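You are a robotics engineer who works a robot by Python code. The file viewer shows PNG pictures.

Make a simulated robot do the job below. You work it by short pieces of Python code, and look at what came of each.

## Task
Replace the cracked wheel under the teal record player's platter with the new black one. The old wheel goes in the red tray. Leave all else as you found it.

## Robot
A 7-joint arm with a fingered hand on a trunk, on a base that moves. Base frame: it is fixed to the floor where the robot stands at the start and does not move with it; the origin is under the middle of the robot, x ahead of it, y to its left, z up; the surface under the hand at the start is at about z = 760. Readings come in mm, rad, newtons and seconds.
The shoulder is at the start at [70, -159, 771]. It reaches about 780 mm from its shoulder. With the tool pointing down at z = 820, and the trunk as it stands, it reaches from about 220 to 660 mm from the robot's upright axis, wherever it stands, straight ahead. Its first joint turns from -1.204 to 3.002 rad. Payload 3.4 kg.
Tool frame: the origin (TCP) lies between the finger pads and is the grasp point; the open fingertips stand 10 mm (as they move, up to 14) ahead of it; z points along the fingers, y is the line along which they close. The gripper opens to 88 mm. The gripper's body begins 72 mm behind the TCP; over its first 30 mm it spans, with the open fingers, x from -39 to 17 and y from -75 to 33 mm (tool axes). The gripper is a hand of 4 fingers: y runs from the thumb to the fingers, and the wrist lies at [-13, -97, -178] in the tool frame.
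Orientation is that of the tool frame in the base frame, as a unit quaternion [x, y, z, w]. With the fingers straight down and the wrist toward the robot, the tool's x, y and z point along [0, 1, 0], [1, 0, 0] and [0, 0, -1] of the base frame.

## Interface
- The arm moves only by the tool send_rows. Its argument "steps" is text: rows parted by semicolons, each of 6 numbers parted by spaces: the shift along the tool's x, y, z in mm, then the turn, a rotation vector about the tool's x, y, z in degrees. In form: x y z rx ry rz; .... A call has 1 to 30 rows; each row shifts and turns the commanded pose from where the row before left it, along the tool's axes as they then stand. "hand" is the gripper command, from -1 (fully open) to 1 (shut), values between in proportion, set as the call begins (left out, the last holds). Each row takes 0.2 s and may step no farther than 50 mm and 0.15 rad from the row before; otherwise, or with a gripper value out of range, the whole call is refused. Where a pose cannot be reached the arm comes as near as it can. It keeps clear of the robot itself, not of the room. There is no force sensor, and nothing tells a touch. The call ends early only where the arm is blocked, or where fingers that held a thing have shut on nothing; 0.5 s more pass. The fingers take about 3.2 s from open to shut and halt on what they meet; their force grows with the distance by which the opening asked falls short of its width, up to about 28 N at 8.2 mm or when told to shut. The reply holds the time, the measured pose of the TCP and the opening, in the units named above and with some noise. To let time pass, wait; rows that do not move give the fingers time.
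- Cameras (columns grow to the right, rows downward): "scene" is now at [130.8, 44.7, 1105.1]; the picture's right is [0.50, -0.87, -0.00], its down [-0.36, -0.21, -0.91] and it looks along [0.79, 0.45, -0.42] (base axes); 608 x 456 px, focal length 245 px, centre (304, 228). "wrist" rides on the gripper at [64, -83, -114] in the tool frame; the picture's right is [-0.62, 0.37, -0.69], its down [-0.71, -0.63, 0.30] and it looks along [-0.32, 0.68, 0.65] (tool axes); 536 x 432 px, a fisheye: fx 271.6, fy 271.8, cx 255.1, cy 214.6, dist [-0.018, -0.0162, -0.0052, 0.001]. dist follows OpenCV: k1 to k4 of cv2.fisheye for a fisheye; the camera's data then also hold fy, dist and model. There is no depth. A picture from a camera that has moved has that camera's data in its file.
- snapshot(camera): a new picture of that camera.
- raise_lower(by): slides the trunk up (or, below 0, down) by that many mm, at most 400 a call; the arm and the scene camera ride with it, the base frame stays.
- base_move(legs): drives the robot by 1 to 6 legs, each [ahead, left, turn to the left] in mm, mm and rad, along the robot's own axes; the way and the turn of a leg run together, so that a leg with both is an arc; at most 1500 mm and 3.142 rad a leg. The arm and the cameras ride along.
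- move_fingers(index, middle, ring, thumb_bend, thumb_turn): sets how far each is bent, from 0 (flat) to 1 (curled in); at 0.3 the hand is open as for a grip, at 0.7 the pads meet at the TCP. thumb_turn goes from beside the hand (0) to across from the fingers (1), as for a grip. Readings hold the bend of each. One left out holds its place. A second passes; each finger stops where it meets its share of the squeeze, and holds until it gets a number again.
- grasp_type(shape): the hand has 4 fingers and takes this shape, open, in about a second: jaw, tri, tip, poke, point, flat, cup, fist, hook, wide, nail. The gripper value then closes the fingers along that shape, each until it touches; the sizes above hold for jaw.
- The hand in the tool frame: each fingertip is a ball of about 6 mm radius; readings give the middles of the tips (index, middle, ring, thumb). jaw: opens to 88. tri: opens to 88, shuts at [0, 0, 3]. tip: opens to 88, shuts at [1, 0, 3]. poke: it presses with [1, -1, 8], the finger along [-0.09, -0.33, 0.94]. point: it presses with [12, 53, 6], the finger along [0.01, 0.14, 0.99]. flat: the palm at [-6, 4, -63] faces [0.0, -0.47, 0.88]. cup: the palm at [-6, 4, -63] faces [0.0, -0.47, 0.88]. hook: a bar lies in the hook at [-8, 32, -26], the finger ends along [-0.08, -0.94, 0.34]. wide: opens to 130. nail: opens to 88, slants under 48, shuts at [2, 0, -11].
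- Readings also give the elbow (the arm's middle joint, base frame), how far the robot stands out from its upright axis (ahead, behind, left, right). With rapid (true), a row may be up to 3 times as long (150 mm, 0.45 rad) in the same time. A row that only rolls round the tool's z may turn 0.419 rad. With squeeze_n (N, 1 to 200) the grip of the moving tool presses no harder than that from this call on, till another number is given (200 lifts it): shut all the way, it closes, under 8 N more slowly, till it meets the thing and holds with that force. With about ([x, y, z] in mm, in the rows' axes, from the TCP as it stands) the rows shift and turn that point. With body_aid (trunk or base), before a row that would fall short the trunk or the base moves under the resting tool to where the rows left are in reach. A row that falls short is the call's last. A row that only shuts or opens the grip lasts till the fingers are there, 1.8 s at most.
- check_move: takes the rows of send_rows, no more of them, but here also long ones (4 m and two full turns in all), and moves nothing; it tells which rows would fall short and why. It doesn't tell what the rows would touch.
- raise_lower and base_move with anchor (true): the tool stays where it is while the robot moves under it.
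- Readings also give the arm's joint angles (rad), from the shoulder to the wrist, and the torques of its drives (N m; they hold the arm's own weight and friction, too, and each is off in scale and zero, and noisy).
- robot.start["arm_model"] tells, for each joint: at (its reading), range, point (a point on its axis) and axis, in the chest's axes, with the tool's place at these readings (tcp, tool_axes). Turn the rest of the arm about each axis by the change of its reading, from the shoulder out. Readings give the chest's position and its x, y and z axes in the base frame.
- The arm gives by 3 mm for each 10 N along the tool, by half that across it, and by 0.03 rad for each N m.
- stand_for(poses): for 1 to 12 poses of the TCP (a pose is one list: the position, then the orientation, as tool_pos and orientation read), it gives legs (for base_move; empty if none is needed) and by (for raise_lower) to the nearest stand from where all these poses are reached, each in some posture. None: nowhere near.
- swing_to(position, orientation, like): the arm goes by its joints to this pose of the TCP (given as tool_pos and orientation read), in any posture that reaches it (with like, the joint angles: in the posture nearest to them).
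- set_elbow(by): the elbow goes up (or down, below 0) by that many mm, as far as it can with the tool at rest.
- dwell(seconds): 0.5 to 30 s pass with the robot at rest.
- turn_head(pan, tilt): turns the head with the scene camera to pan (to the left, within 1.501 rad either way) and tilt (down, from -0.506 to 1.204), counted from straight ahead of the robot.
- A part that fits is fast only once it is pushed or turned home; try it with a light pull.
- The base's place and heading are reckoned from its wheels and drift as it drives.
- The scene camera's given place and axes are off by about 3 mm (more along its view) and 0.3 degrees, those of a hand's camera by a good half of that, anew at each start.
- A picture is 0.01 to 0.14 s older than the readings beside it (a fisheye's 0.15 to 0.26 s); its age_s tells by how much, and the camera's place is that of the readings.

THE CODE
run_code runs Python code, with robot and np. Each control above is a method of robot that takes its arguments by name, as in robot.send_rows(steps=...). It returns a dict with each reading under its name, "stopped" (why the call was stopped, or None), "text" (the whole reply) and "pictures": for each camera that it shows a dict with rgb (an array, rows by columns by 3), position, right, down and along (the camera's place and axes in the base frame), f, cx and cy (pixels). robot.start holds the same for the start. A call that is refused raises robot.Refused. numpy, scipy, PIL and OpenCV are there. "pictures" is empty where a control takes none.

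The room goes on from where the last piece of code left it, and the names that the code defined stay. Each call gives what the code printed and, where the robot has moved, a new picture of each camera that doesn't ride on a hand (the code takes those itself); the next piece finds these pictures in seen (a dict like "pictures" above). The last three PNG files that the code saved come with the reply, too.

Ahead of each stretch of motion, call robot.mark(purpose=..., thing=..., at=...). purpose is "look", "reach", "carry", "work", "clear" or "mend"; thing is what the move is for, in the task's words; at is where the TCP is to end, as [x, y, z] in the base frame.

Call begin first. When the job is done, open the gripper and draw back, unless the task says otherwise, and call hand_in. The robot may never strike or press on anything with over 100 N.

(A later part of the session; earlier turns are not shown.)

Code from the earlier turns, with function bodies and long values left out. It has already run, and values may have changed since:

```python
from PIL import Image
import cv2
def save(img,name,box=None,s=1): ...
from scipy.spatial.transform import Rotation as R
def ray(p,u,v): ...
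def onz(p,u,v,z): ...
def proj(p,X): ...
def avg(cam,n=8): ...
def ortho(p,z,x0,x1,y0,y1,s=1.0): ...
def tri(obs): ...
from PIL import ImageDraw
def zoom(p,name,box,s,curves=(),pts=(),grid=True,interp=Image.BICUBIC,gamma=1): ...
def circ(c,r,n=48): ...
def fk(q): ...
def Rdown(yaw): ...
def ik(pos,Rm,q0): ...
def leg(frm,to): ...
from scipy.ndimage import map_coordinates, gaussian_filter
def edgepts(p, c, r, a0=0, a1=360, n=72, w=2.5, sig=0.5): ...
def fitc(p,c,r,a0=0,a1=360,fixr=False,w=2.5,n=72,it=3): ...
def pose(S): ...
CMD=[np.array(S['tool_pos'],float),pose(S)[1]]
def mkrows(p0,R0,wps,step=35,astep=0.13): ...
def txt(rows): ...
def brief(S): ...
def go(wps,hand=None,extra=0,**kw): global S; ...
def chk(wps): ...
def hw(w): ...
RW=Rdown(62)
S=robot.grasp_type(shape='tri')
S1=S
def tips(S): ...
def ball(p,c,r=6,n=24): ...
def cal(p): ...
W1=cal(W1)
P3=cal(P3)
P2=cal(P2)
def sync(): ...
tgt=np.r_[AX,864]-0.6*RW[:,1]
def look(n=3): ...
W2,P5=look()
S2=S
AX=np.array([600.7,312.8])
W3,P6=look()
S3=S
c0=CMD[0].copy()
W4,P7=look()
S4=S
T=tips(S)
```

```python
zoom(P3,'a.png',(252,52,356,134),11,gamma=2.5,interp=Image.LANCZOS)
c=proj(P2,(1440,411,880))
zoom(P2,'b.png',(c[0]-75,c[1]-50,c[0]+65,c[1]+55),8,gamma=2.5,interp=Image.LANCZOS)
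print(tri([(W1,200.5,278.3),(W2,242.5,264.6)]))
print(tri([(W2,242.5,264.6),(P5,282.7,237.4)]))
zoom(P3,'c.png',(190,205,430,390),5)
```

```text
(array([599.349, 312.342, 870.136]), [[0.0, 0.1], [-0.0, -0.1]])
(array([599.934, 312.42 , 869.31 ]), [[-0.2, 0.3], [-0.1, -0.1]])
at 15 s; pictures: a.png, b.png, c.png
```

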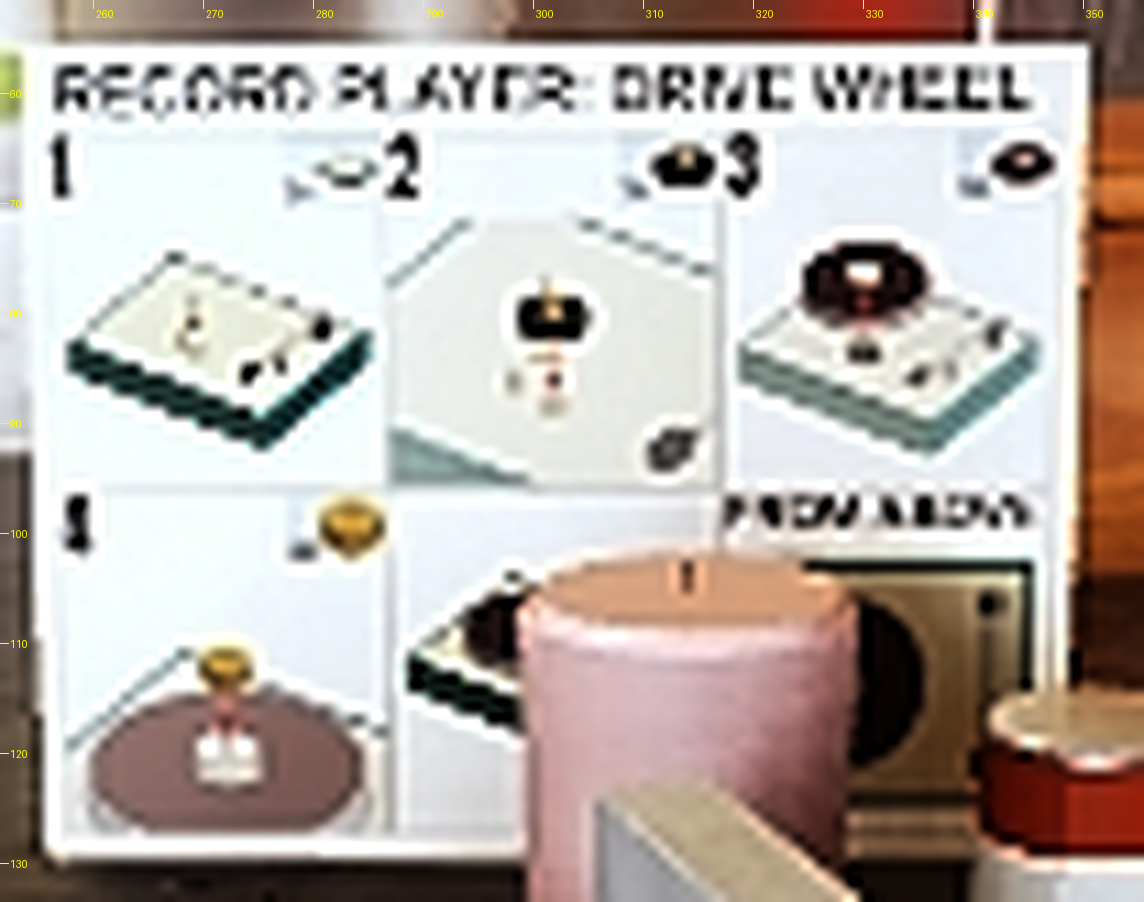

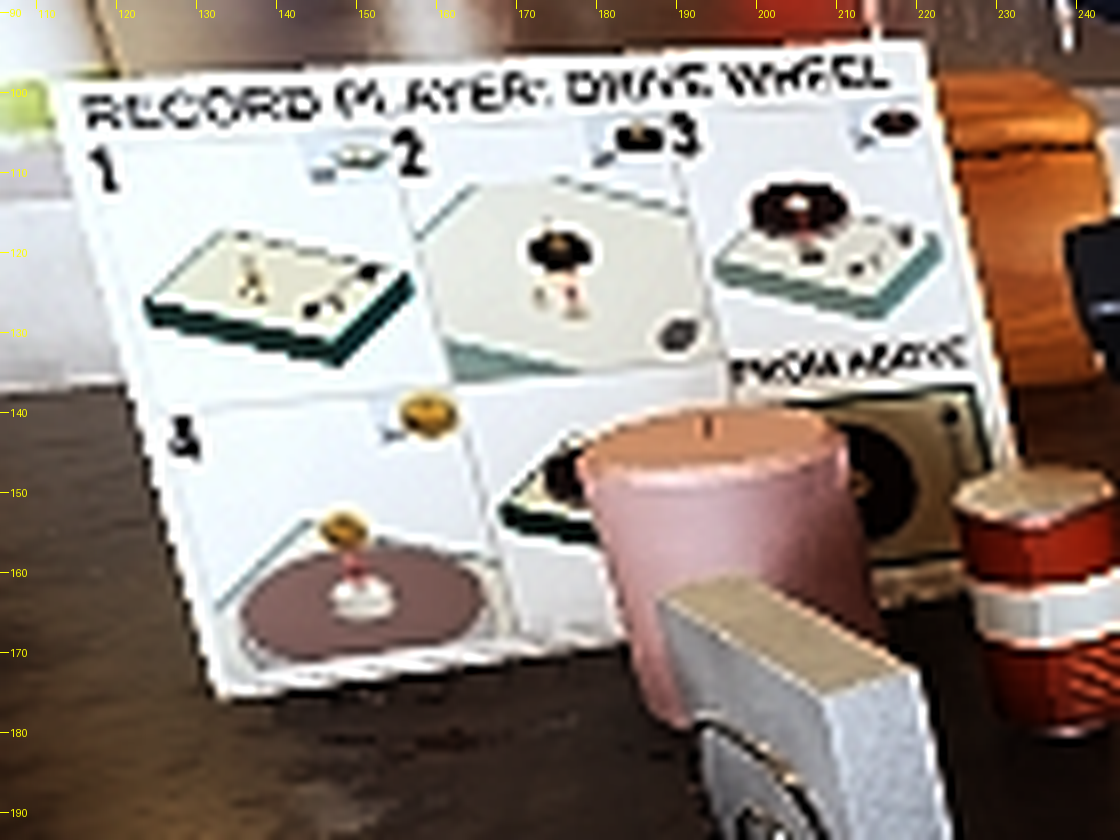

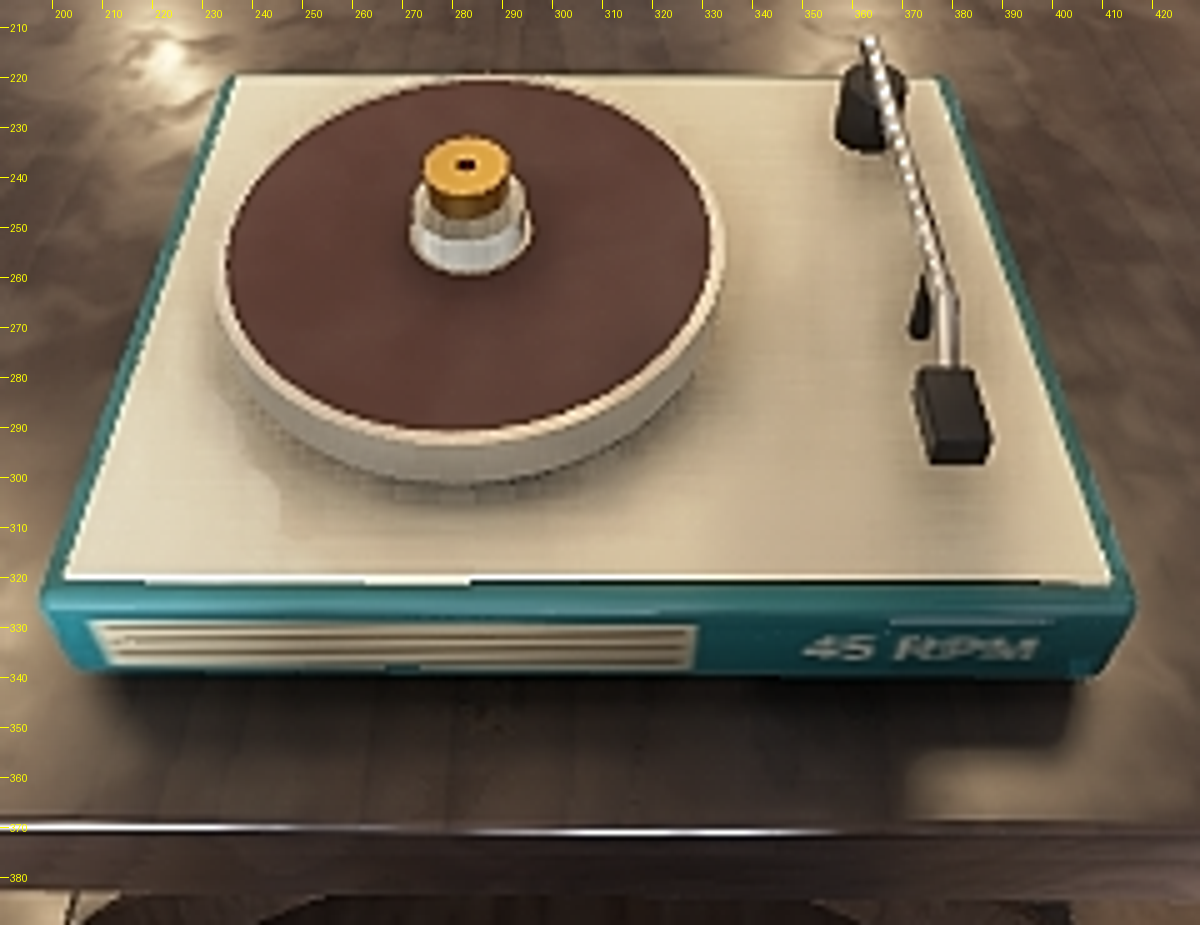

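```python
def jac(S):
    q=np.array(S['joint angles']);p0,R0,_=fk(q);J=np.zeros((6,7));C=np.array(S['chest axes']).T
    for i in range(7):
        d=q.copy();d[i]+=1e-5;p1,R1,_=fk(d)
        J[:3,i]=C@(p1-p0)/1e-5/1000;J[3:,i]=C@R.from_matrix(R1@R0.T).as_rotvec()/1e-5
    return J
SG=np.array([.5,.6,.3,.25,.05,.05,.04])
def force(S,ref):
    # force of the room on the tool (base axes), moment
    d=np.array(S['joint torques'])-np.array(ref['joint torques']);J=jac(S)
    A=np.r_[J.T/SG[:,None],np.c_[np.zeros((3,3)),np.eye(3)/0.08]]
    return -np.linalg.lstsq(A,np.r_[d/SG,0,0,0],rcond=None)[0]
for s in (S1,S3,S4): print(force(s,S2))
zoom(W2,'a.png',(190,230,270,305),14,grid=False,interp=Image.LANCZOS)
zoom(P2,'b.png',(160,275,205,320),22,grid=False,interp=Image.LANCZOS)
```

```text
[-0.05   0.391 -0.464 -0.006  0.002 -0.025]
[ 3.908 -1.281 -3.148  0.012  0.016  0.001]
[-0.287  1.002  0.141 -0.011 -0.019 -0.034]
at 15 s; pictures: a.png, b.png
```

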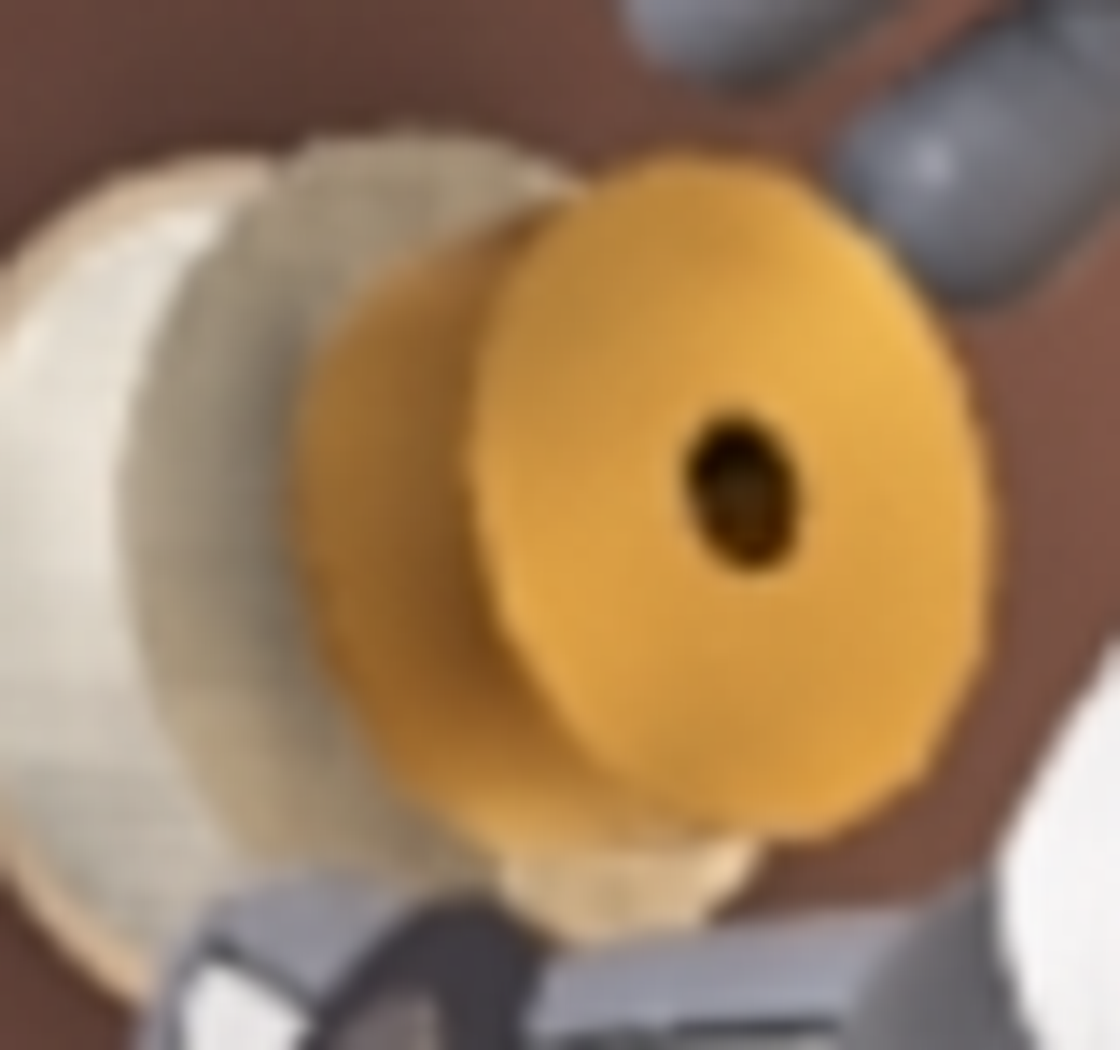

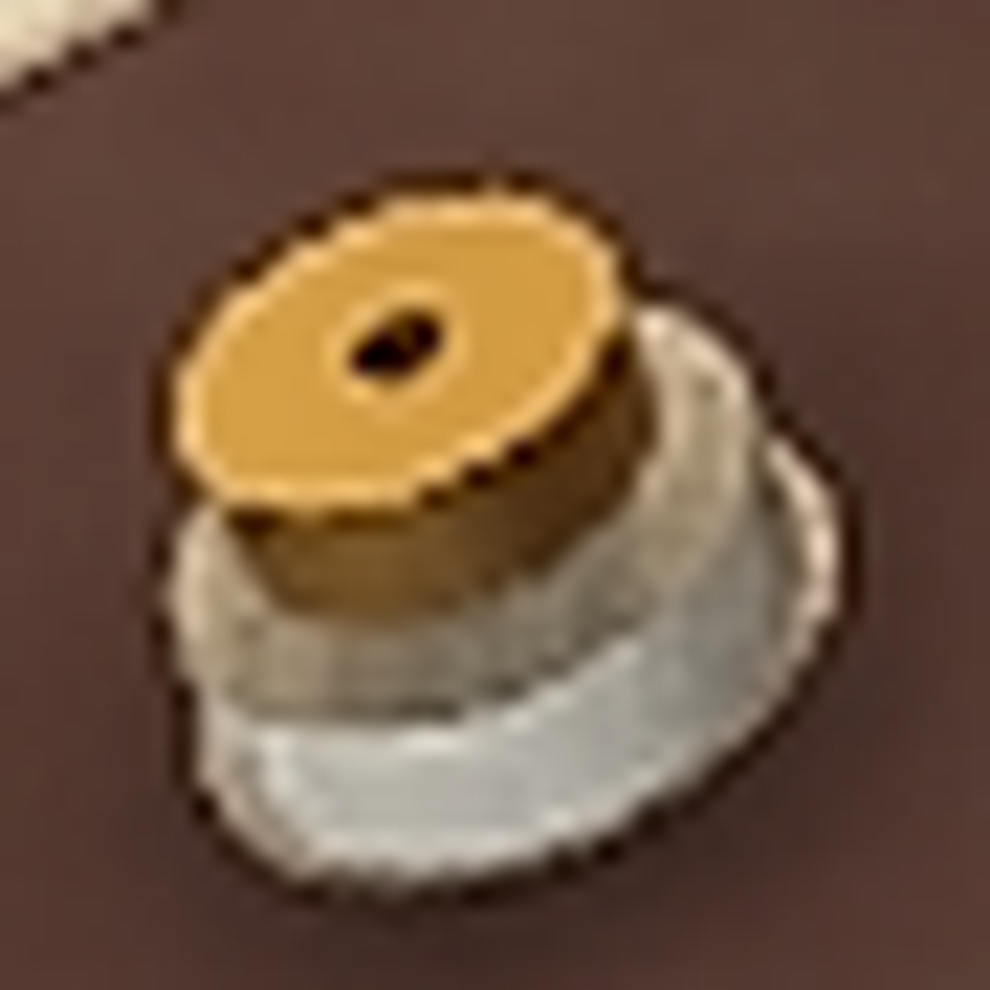

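```python
AX=np.array([603.1,313.7])
robot.mark(purpose='mend',thing='brass cap, gripped anew',at=[603,313,860])
go([(np.r_[AX,877]-1.0*RW[:,1],RW)],hand=hw(40),extra=3,squeeze_n=200)
sync()
go([(np.r_[AX,860.5]-1.0*RW[:,1],RW,6)])
S5=S;print(force(S,S2))
```

```text
t 17.1 stop None pos [602.4 313.4 878.5] cmd [602.631 312.817 877.   ] roterr [ 0.08 -0.14 -0.02] w 39.4
  tips [[7.2, 26.7, 2.8], [-7.0, 25.6, 2.1], [-20.8, -5.7, -46.4], [0.1, -27.0, 3.2]] bend [0.52, 0.52, 0.95, 0.52, 1.0]
  q [2.871, 0.358, 0.695, 1.78, -0.29, -0.763, -0.272] tau [6.28, -1.0, 4.24, -5.37, 0.09, 0.37, 0.23] chest [176.1, 214.1, 830.9] elbow [372.2, 2.9, 1079.6]
t 18.4 stop None pos [602.2 313.  859.5] cmd [602.631 312.817 860.5  ] roterr [ 0.08 -0.14 -0.02] w 39.4
  tips [[7.2, 26.7, 2.8], [-7.0, 25.6, 2.1], [-20.8, -5.7, -46.4], [0.1, -27.0, 3.2]] bend [0.52, 0.52, 0.95, 0.52, 1.0]
  q [2.861, 0.361, 0.679, 1.829, -0.3, -0.705, -0.274] tau [6.47, -0.05, 3.7, -4.82, -0.02, 0.55, 0.24] chest [176.1, 214.1, 830.9] elbow [376.3, 3.3, 1083.6]
[-0.584 -0.248  0.552 -0.017 -0.001  0.021]
at 18 s; pictures: scene
```

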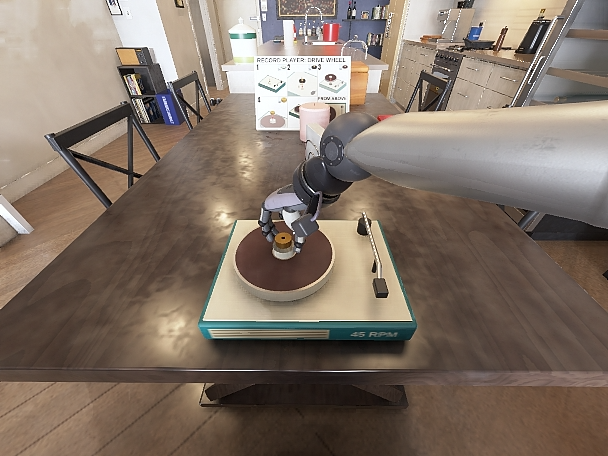

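```python
go([(CMD[0],RW)],hand=1,extra=1)
print(force(S,S5));S6=S
def tipcirc(S):
    t=np.array(S['fingertips'])[[0,1,3]]
    A=2*(t[1:,:2]-t[0,:2]);b=(t[1:,:2]**2).sum(1)-(t[0,:2]**2).sum()
    c=np.linalg.solve(A,b);p,Rm=pose(S);cc=np.r_[c,t[:,2].mean()]
    return cc,np.linalg.norm(t[0,:2]-c),p+Rm@cc
print(tipcirc(S))
W5,P8=look()
T=tips(S)
zoom(W5,'a.png',(130,180,320,350),6,[ball(W5,T[i]) for i in (0,1,3)])
zoom(P8,'b.png',(245,200,320,270),14,[ball(P8,T[i]) for i in (0,1,3)])
```

```text
t 20.4 stop None pos [601.9 313.4 859.1] cmd [602.631 312.817 860.5  ] roterr [-0.11  0.03 -0.02] w 17.2
  tips [[6.8, 16.6, 3.8], [-8.7, 16.3, 3.3], [-21.1, -5.8, -51.5], [-0.2, -13.8, 2.1]] bend [0.6, 0.61, 1.0, 0.62, 1.0]
  q [2.861, 0.361, 0.679, 1.831, -0.3, -0.703, -0.274] tau [7.06, 0.4, 4.45, -5.81, 0.1, 0.62, 0.23] chest [176.3, 214.1, 830.9] elbow [376.3, 3.3, 1083.6]
[ 0.866  0.585 -3.171  0.017 -0.003 -0.033]
(array([-0.676,  2.316,  3.067]), np.float64(16.122666576979913), array([603.583, 315.121, 856.029]))
at 20 s; pictures: scene, a.png, b.png
```

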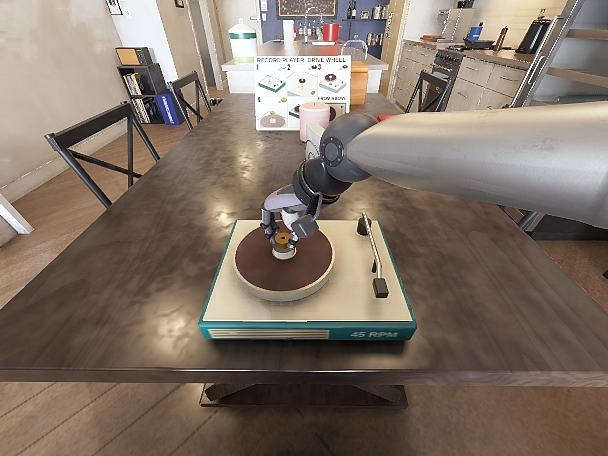

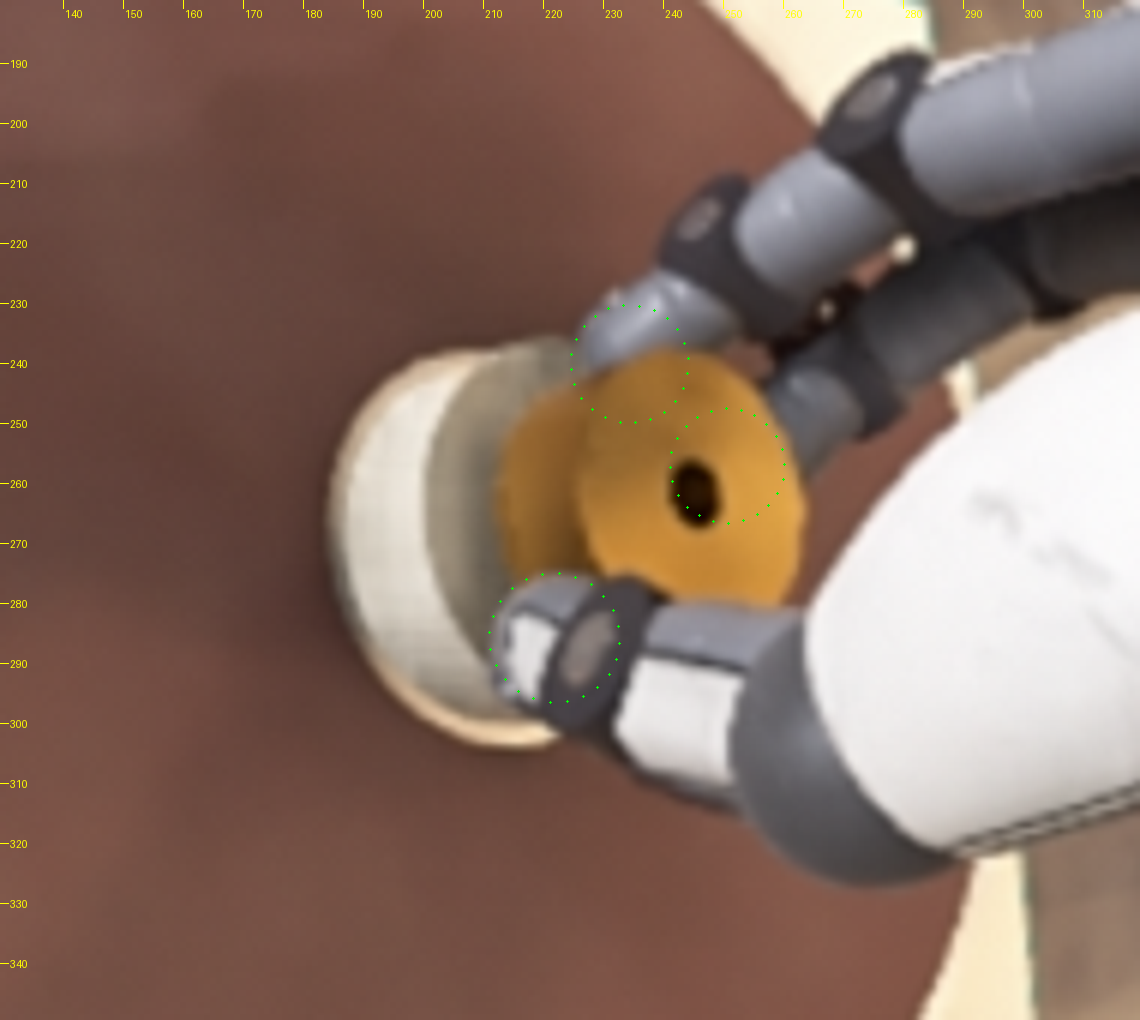

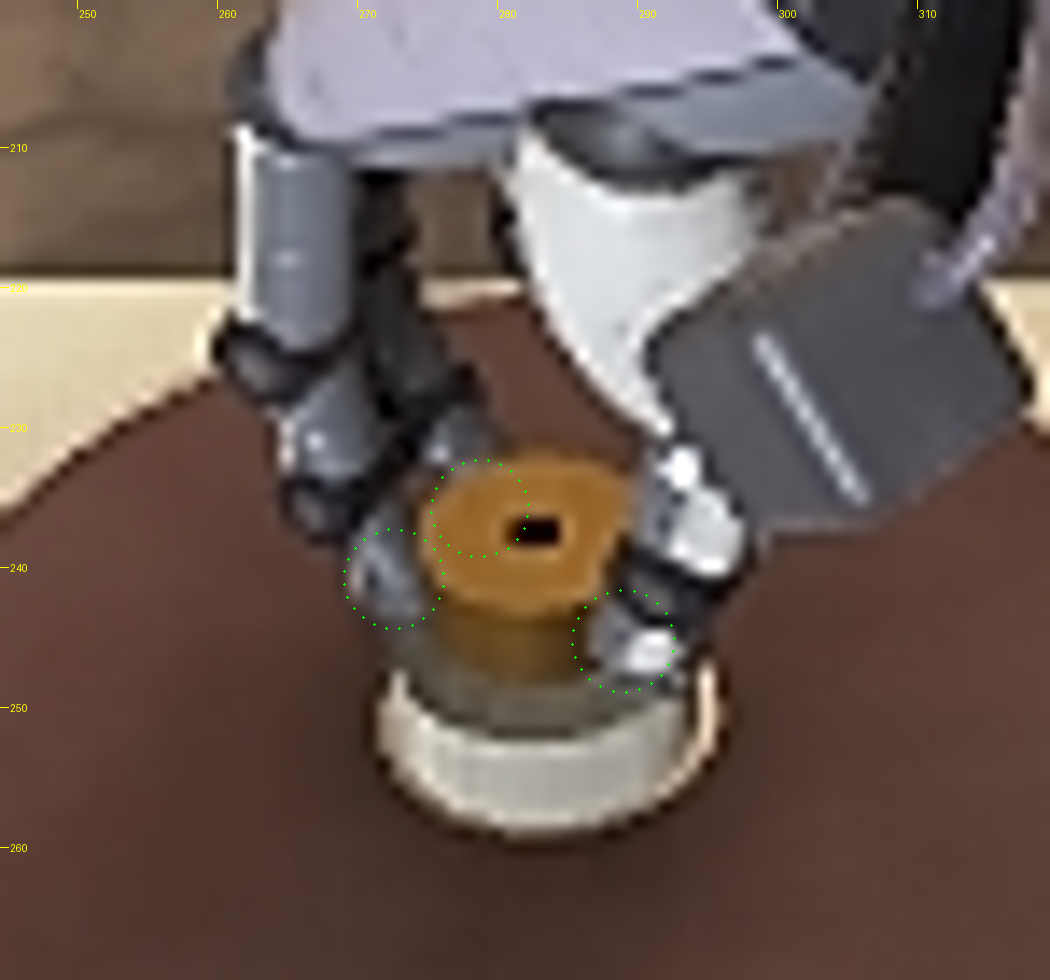

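```python
robot.mark(purpose='work',thing='brass cap, pulled off the spindle',at=[602,313,872])
def hole(W,guess,rad=14):
    g=W['rgb'][...,0].astype(float);u0,v0=np.round(guess).astype(int)
    sub=gaussian_filter(g,1)[v0-rad:v0+rad+1,u0-rad:u0+rad+1]
    j,i=np.unravel_index(sub.argmin(),sub.shape);u1,v1=u0-rad+i,v0-rad+j
    sub=g[v1-8:v1+9,u1-7:u1+8];wt=np.clip((sub.min()+np.median(sub))/2+15-sub,0,30)
    vv,uu=np.mgrid[v1-8:v1+9,u1-7:u1+8]; return np.array([(wt*uu).sum(),(wt*vv).sum()])/wt.sum()
h0=hole(W5,(245,261));print(h0)
for i in range(2):
    go([(CMD[0]+[0,0,3],RW,1.5)])
    W6=cal(avg('wrist',2))
    print('F',force(S,S5),tipcirc(S),hole(W6,(242,262),8))
    if S['stopped']: break
W6,P9=look()
T=tips(S)
zoom(W6,'a.png',(130,180,320,350),6,[ball(W6,T[i]) for i in (0,1,3)])
zoom(P9,'b.png',(245,200,320,270),14,[ball(P9,T[i]) for i in (0,1,3)])
```

```text
[245.274 261.831]
t 21.1 stop None pos [602.1 312.7 860.1] cmd [602.631 312.817 863.5  ] roterr [-0.08  0.14 -0.02] w 17.3
  tips [[6.8, 16.6, 3.8], [-8.7, 16.3, 3.3], [-20.8, -4.5, -55.2], [-0.2, -13.8, 2.1]] bend [0.6, 0.61, 1.0, 0.62, 1.0]
  q [2.861, 0.36, 0.681, 1.827, -0.298, -0.709, -0.274] tau [9.95, 0.94, 5.5, -7.56, 0.31, 1.21, 0.38] chest [176.7, 214.2, 830.7] elbow [376.3, 3.3, 1083.6]
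F [ 0.873  0.115 -8.802  0.015 -0.003  0.047] (array([-0.676,  2.316,  3.067]), np.float64(16.122666576979913), array([603.777, 314.422, 857.027])) [244.844 262.217]
t 21.8 stop None pos [604.1 313.7 860.7] cmd [602.631 312.817 866.5  ] roterr [-0.19  0.17 -0.02] w 17.0
  tips [[6.8, 16.6, 3.8], [-8.9, 17.8, 3.2], [-20.9, -3.9, -56.1], [-0.2, -13.8, 2.1]] bend [0.6, 0.61, 1.0, 0.62, 1.0]
  q [2.862, 0.361, 0.681, 1.827, -0.298, -0.712, -0.274] tau [11.38, 1.72, 6.5, -10.0, 0.43, 1.64, 0.39] chest [177.9, 214.7, 830.4] elbow [376.3, 3.3, 1083.6]
F [  0.795   0.827 -15.11    0.033  -0.029   0.023] (array([-2.162,  2.658,  3.033]), np.float64(16.574068548873512), array([607.248, 315.02 , 857.653])) [243.722 262.03 ]
at 22 s; pictures: scene, a.png, b.png
```

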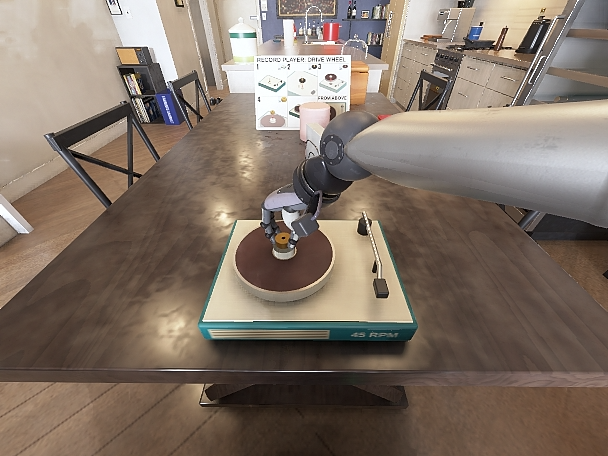

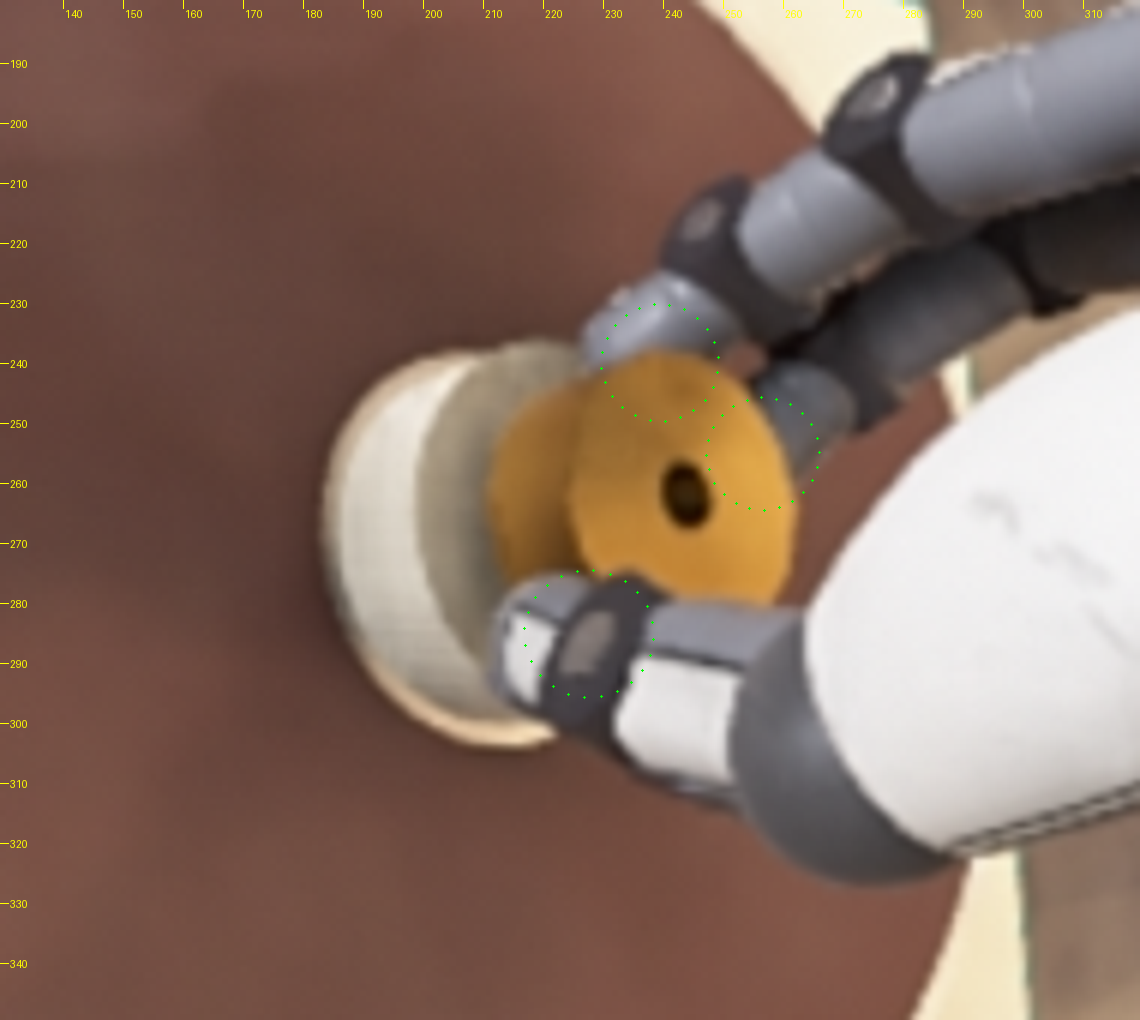

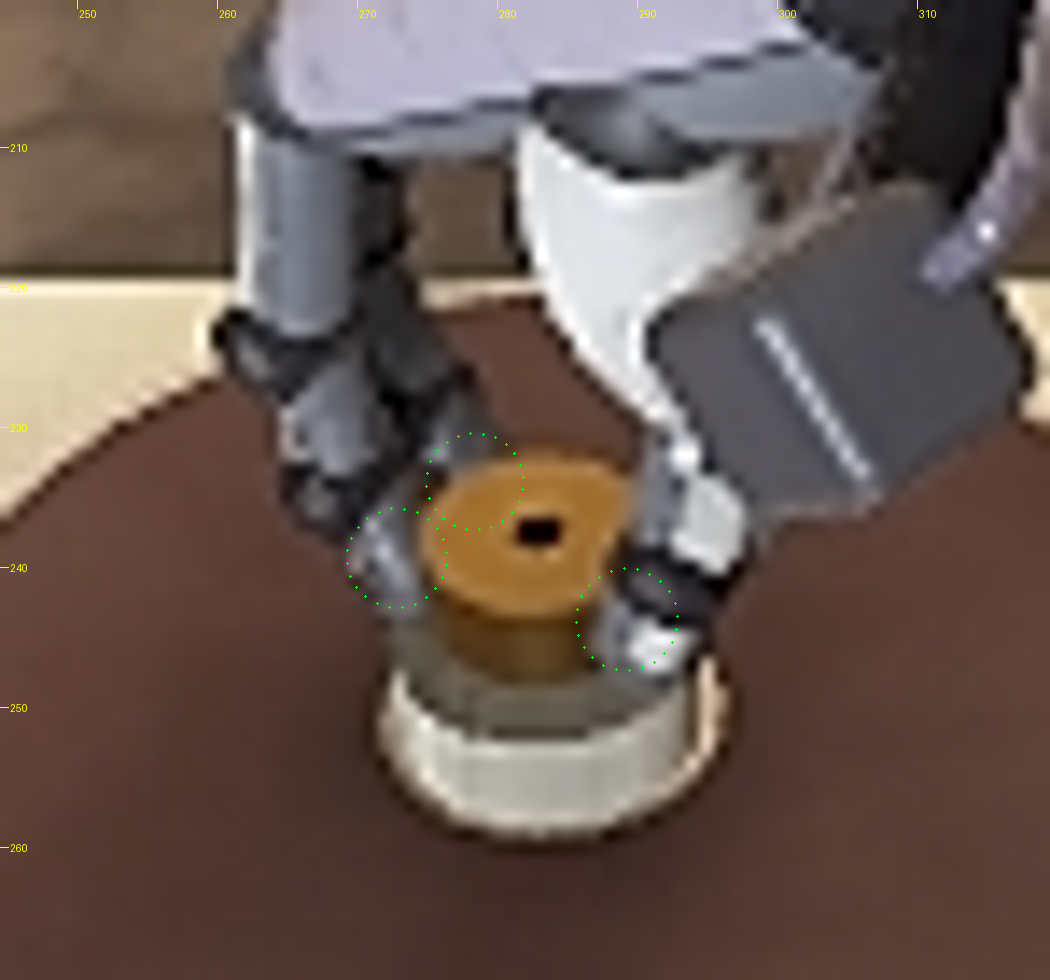

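```python
def shift(pa,pb,box):
    a=cv2.cvtColor(pa['rgb'],cv2.COLOR_RGB2GRAY).astype(np.float32)[box[1]:box[3],box[0]:box[2]]
    b=cv2.cvtColor(pb['rgb'],cv2.COLOR_RGB2GRAY).astype(np.float32)[box[1]:box[3],box[0]:box[2]]
    M=np.eye(2,3,dtype=np.float32)
    cc,M=cv2.findTransformECC(a,b,M,cv2.MOTION_TRANSLATION,(3,100,1e-6),None,3); return M[:,2]
go([(CMD[0]+[0,0,3],RW,1.5)])
W7,P10=look()
print('F',force(S,S5),tipcirc(S),hole(W7,(242,262),8))
for P in (P9,P10): print('player',shift(P5,P,(190,270,260,345)),shift(P5,P,(350,250,425,345)),'room',shift(P5,P,(30,70,220,200)))
T=tips(S)
zoom(W7,'a.png',(130,180,320,350),6,[ball(W7,T[i]) for i in (0,1,3)])
zoom(P10,'b.png',(245,200,320,270),14,[ball(P10,T[i]) for i in (0,1,3)])
```

```text
t 22.5 stop None pos [603.7 312.9 861.3] cmd [602.631 312.817 869.5  ] roterr [-0.25  0.42  0.12] w 16.3
  tips [[6.8, 16.6, 3.8], [-9.7, 16.3, 3.2], [-20.9, -3.9, -56.1], [-0.1, -15.0, 2.1]] bend [0.6, 0.61, 1.0, 0.62, 1.0]
  q [2.861, 0.358, 0.682, 1.82, -0.297, -0.719, -0.276] tau [13.01, 2.93, 6.89, -12.17, 0.35, 2.68, 0.38] chest [178.0, 214.6, 830.4] elbow [376.3, 3.3, 1083.6]
F [ -2.531  -1.058 -18.995   0.017  -0.016   0.018] (array([-1.183,  1.79 ,  3.033]), np.float64(16.82482078768744), array([605.561, 313.915, 858.249])) [242.064 262.39 ]
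player [-0.076  0.475] [0.519 0.829] room [-0.197 -0.414]
player [-0.313  0.46 ] [0.364 0.953] room [-0.336 -0.412]
at 23 s; pictures: scene, a.png, b.png
```

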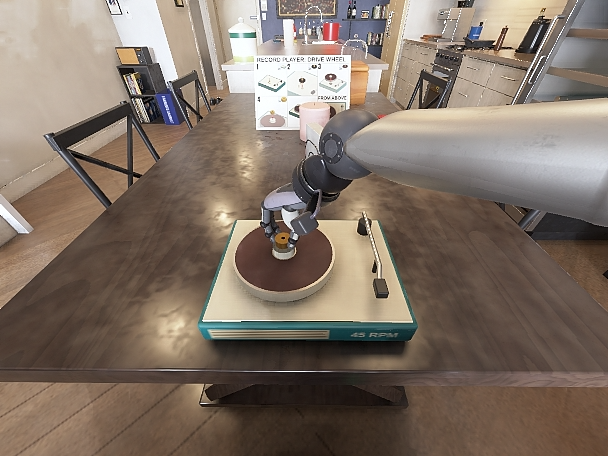

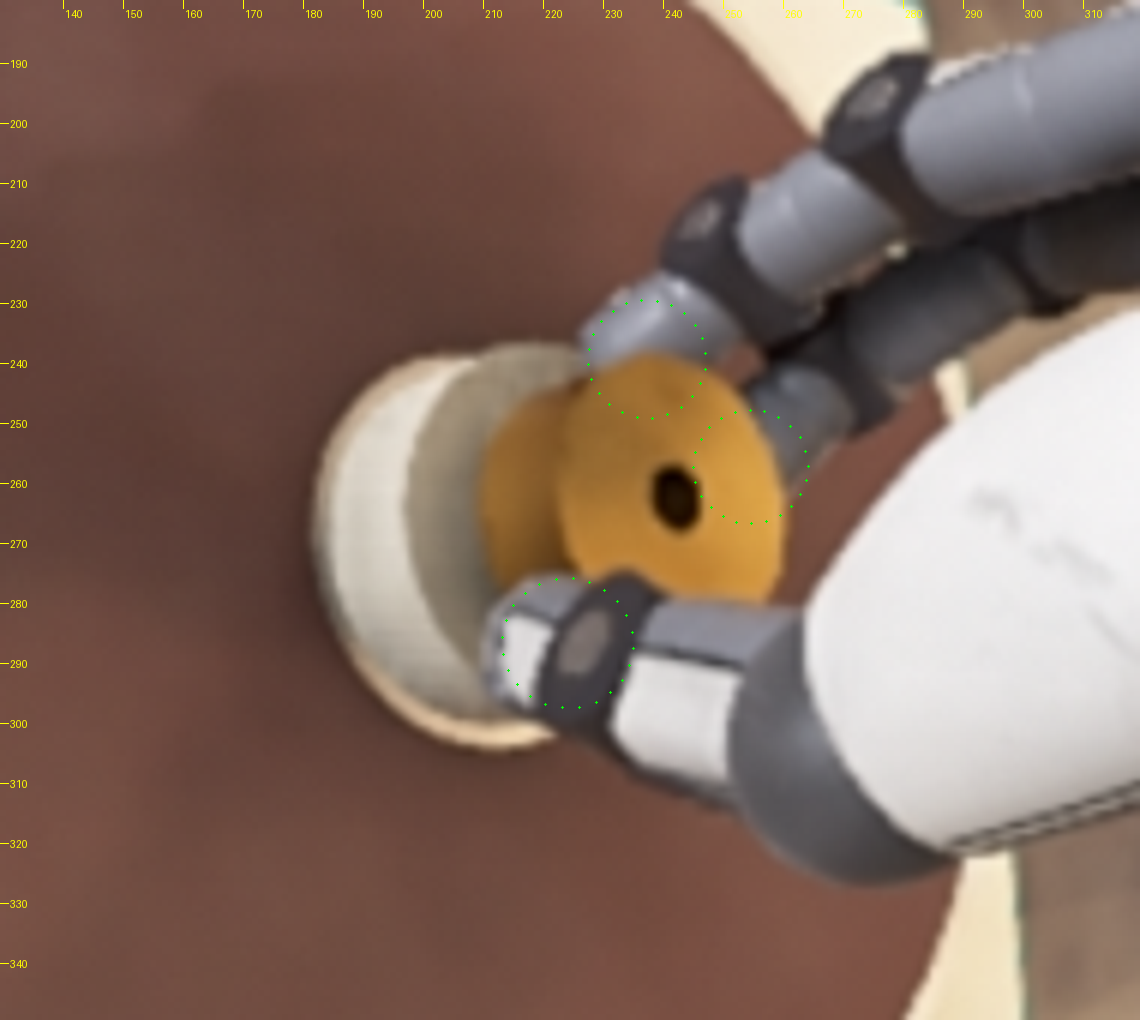

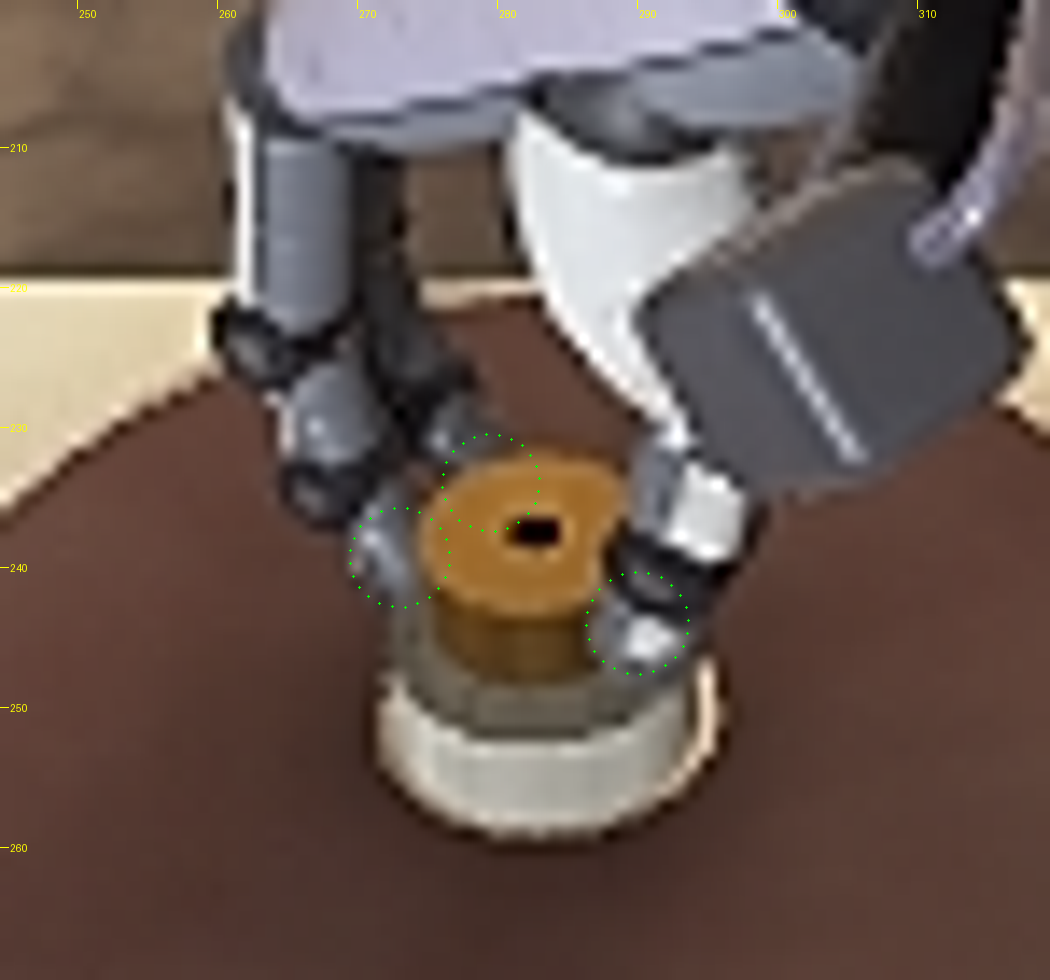

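```python
robot.mark(purpose='work',thing='brass cap, turned loose',at=[603,313,863])
AX=np.array([603.5,314.3])
def ongrip(z,yaw,off=1.7): return (np.r_[AX,z]-off*Rdown(yaw)[:,1],Rdown(yaw))
go([ongrip(863.5,62)+(3,),ongrip(863.5,82)])
W8,P11=look()
print('F',force(S,S5),tipcirc(S),hole(W8,(242,262),8)); print(S['text'])
for P in (P11,): print('player',shift(P5,P,(190,270,260,345)),shift(P5,P,(350,250,425,345)),'room',shift(P5,P,(30,70,220,200)))
T=tips(S)
zoom(W8,'a.png',(130,180,320,350),6)
zoom(P11,'b.png',(245,200,320,270),14)
```

```text
t 24.3 stop None pos [604.7 312.3 860.7] cmd [603.263 312.617 863.5  ] roterr [ 0.01  0.11 -0.38] w 16.2
  tips [[9.1, 17.5, 3.8], [-9.4, 14.7, 3.5], [-20.9, -3.9, -56.1], [4.8, -13.2, 1.6]] bend [0.59, 0.63, 1.0, 0.62, 0.98]
  q [2.672, 0.464, 0.827, 1.71, -0.298, -0.887, -0.611] tau [10.7, 0.58, 7.71, -6.23, 0.87, 0.32, 0.22] chest [178.2, 214.7, 830.6] elbow [419.7, -15.9, 1050.1]
F [  5.394   1.884 -10.672   0.074   0.141  -0.14 ] (array([1.853, 2.864, 2.967]), np.float64(16.33189811176309), array([603.278, 315.404, 857.737])) [241.003 259.48 ]
time_s: 24.3
tool_pos: [604.7, 312.3, 860.7]
orientation: [0.073, 0.997, 0.0, -0.001]
width: 16.2
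shape: tri
bend: [0.59, 0.63, 1.0, 0.62, 0.98]
fingertips: [[9.1, 17.5, 3.8], [-9.4, 14.7, 3.5], [-20.9, -3.9, -56.1], [4.8, -13.2, 1.6]]
joint angles: [2.672, 0.464, 0.827, 1.71, -0.298, -0.887, -0.611]
joint torques: [10.7, 0.58, 7.71, -6.23, 0.87, 0.32, 0.22]
elbow: [419.7, -15.9, 1050.1]
joints allow a turn about the tool's z of: [1.571, -1.571]
trunk travel left (down, up): [-453.0, 387.0]
robot x, y, heading: [173.6, 214.4, 0.157]
stands out: [483.0, 254.0, 257.0, 340.0]
chest position: [178.2, 214.7, 830.6]
chest axes: [[0.9879, 0.1551, -0.0019], [-0.1551, 0.9879, 0.0007], [0.002, -0.0004, 1.0]]
head pan, tilt: [-0.002, 0.698]
player [-0.254  0.36 ] [0.503 1.339] room [-0.331 -0.445]
at 24 s; pictures: scene, a.png, b.png
```

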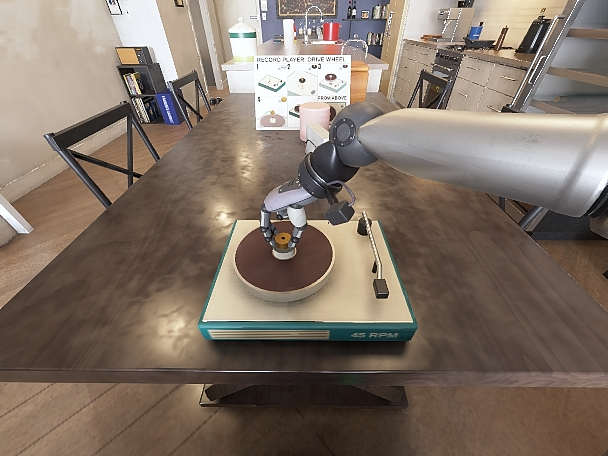

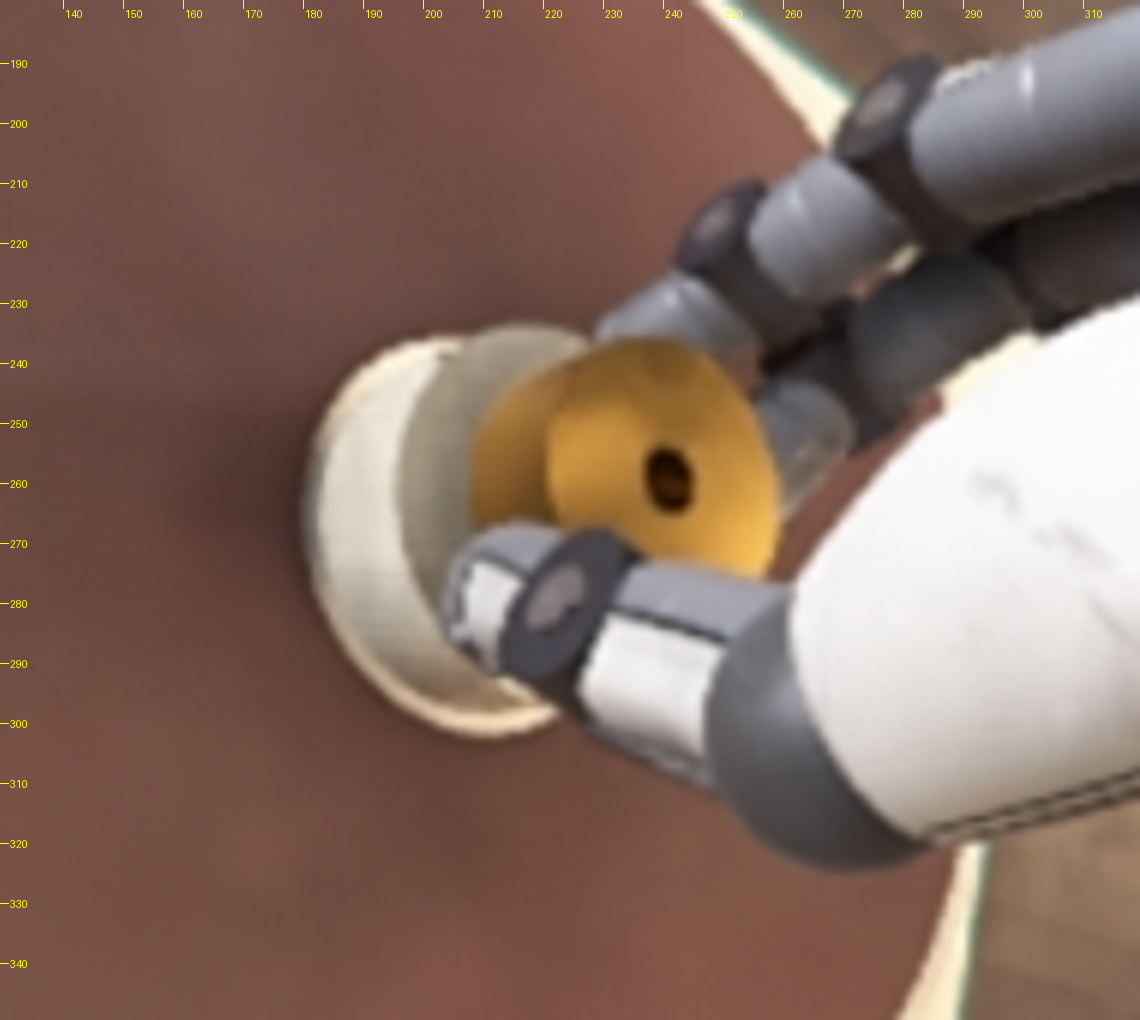

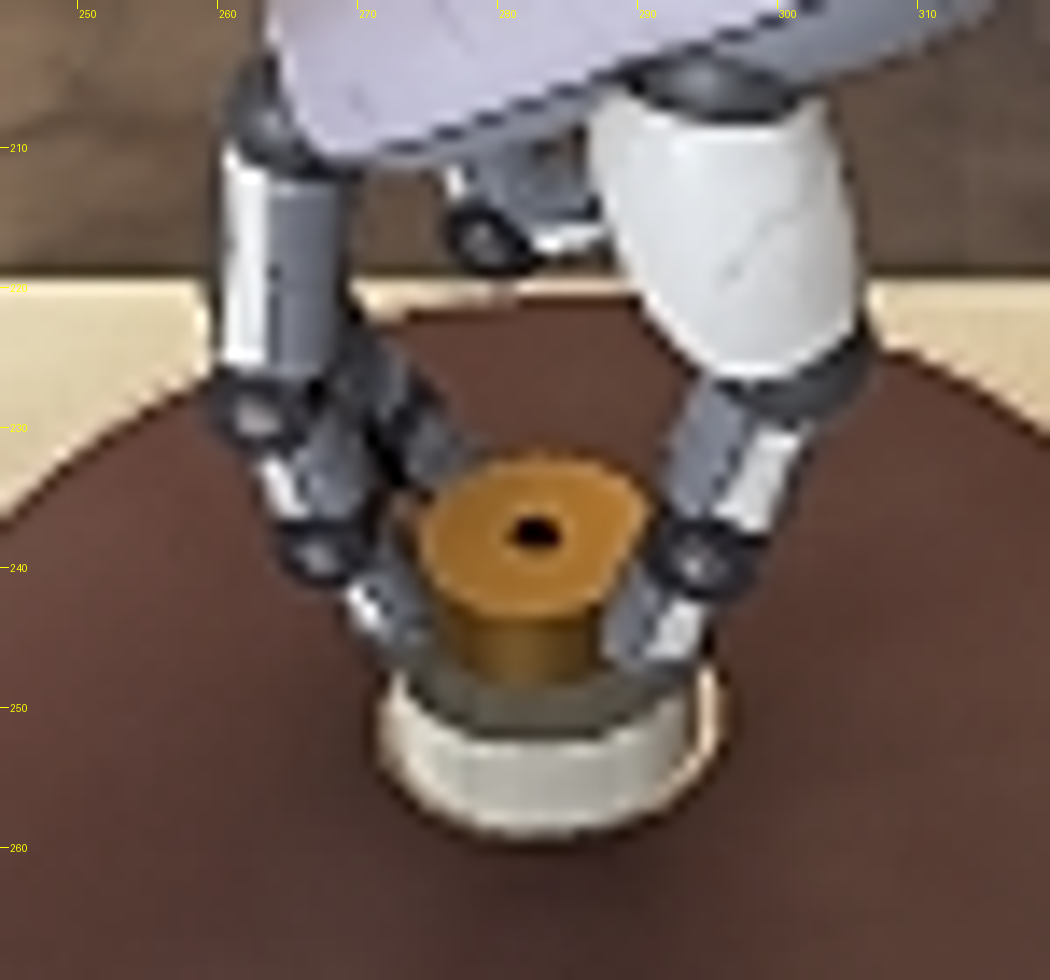

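```python
W8=cal(avg('wrist',10))
def prof(W,c,r,a0,a1):
    c,r,_,_=fitc(W,c,r,a0,a1,w=2.5)
    img=W['rgb'].astype(float);out=[]
    for a in np.arange(a0,a1,1.5):
        s=np.linspace(r-1.6,r+1.6,65);X=c+np.outer(s,[np.cos(np.radians(a)),np.sin(np.radians(a)),0]);pp=proj(W,X)
        v=np.stack([map_coordinates(img[...,k],[pp[:,1],pp[:,0]],order=3,prefilter=False) for k in range(3)],-1)
        g=np.linalg.norm(np.gradient(v,axis=0),axis=1);g=np.clip(g-g.max()*.6,0,None);out.append((a,(g*s).sum()/g.sum()-r))
    return np.array(out)
im=Image.new('RGB',(1100,700),'white');d=ImageDraw.Draw(im)
for k,(W,h) in enumerate(((W1,(200.5,278.3)),(W2,(242.5,264.6)),(W7,(242,262.4)),(W8,(241,259.5)))):
    pr=prof(W,onz(W,*h,868.5),13.8,-30,150)
    d.line([((a+30)*6,90+k*160-v*200) for a,v in pr],fill='black')
    res=[]
    for N in (12,14,16,18,20,24,28,32):
        z=(pr[:,1]*np.exp(1j*N*np.radians(pr[:,0]))).mean()*2; res.append((N,round(abs(z),3),round(np.degrees(np.angle(z))/N,1)))
    print([tuple(map(float,x)) for x in res])
im.save('a.png')
```

```text
[(12.0, 0.182, -1.9), (14.0, 0.169, -10.0), (16.0, 0.144, 9.0), (18.0, 0.136, 2.3), (20.0, 0.045, -3.0), (24.0, 0.004, -6.3), (28.0, 0.024, -5.3), (32.0, 0.033, 1.2)]
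[(12.0, 0.099, -11.2), (14.0, 0.106, 9.6), (16.0, 0.029, 3.0), (18.0, 0.014, -1.7), (20.0, 0.022, 3.9), (24.0, 0.029, -0.6), (28.0, 0.061, 5.9), (32.0, 0.043, -0.8)]
[(12.0, 0.073, -9.2), (14.0, 0.083, 11.2), (16.0, 0.107, 9.4), (18.0, 0.024, 3.2), (20.0, 0.069, 0.8), (24.0, 0.019, -4.0), (28.0, 0.03, 6.2), (32.0, 0.039, 0.7)]
[(12.0, 0.159, 3.2), (14.0, 0.113, 0.5), (16.0, 0.231, -3.1), (18.0, 0.152, -4.0), (20.0, 0.115, -4.5), (24.0, 0.092, 5.2), (28.0, 0.07, 4.6), (32.0, 0.013, -1.4)]
at 24 s; pictures: a.png
```

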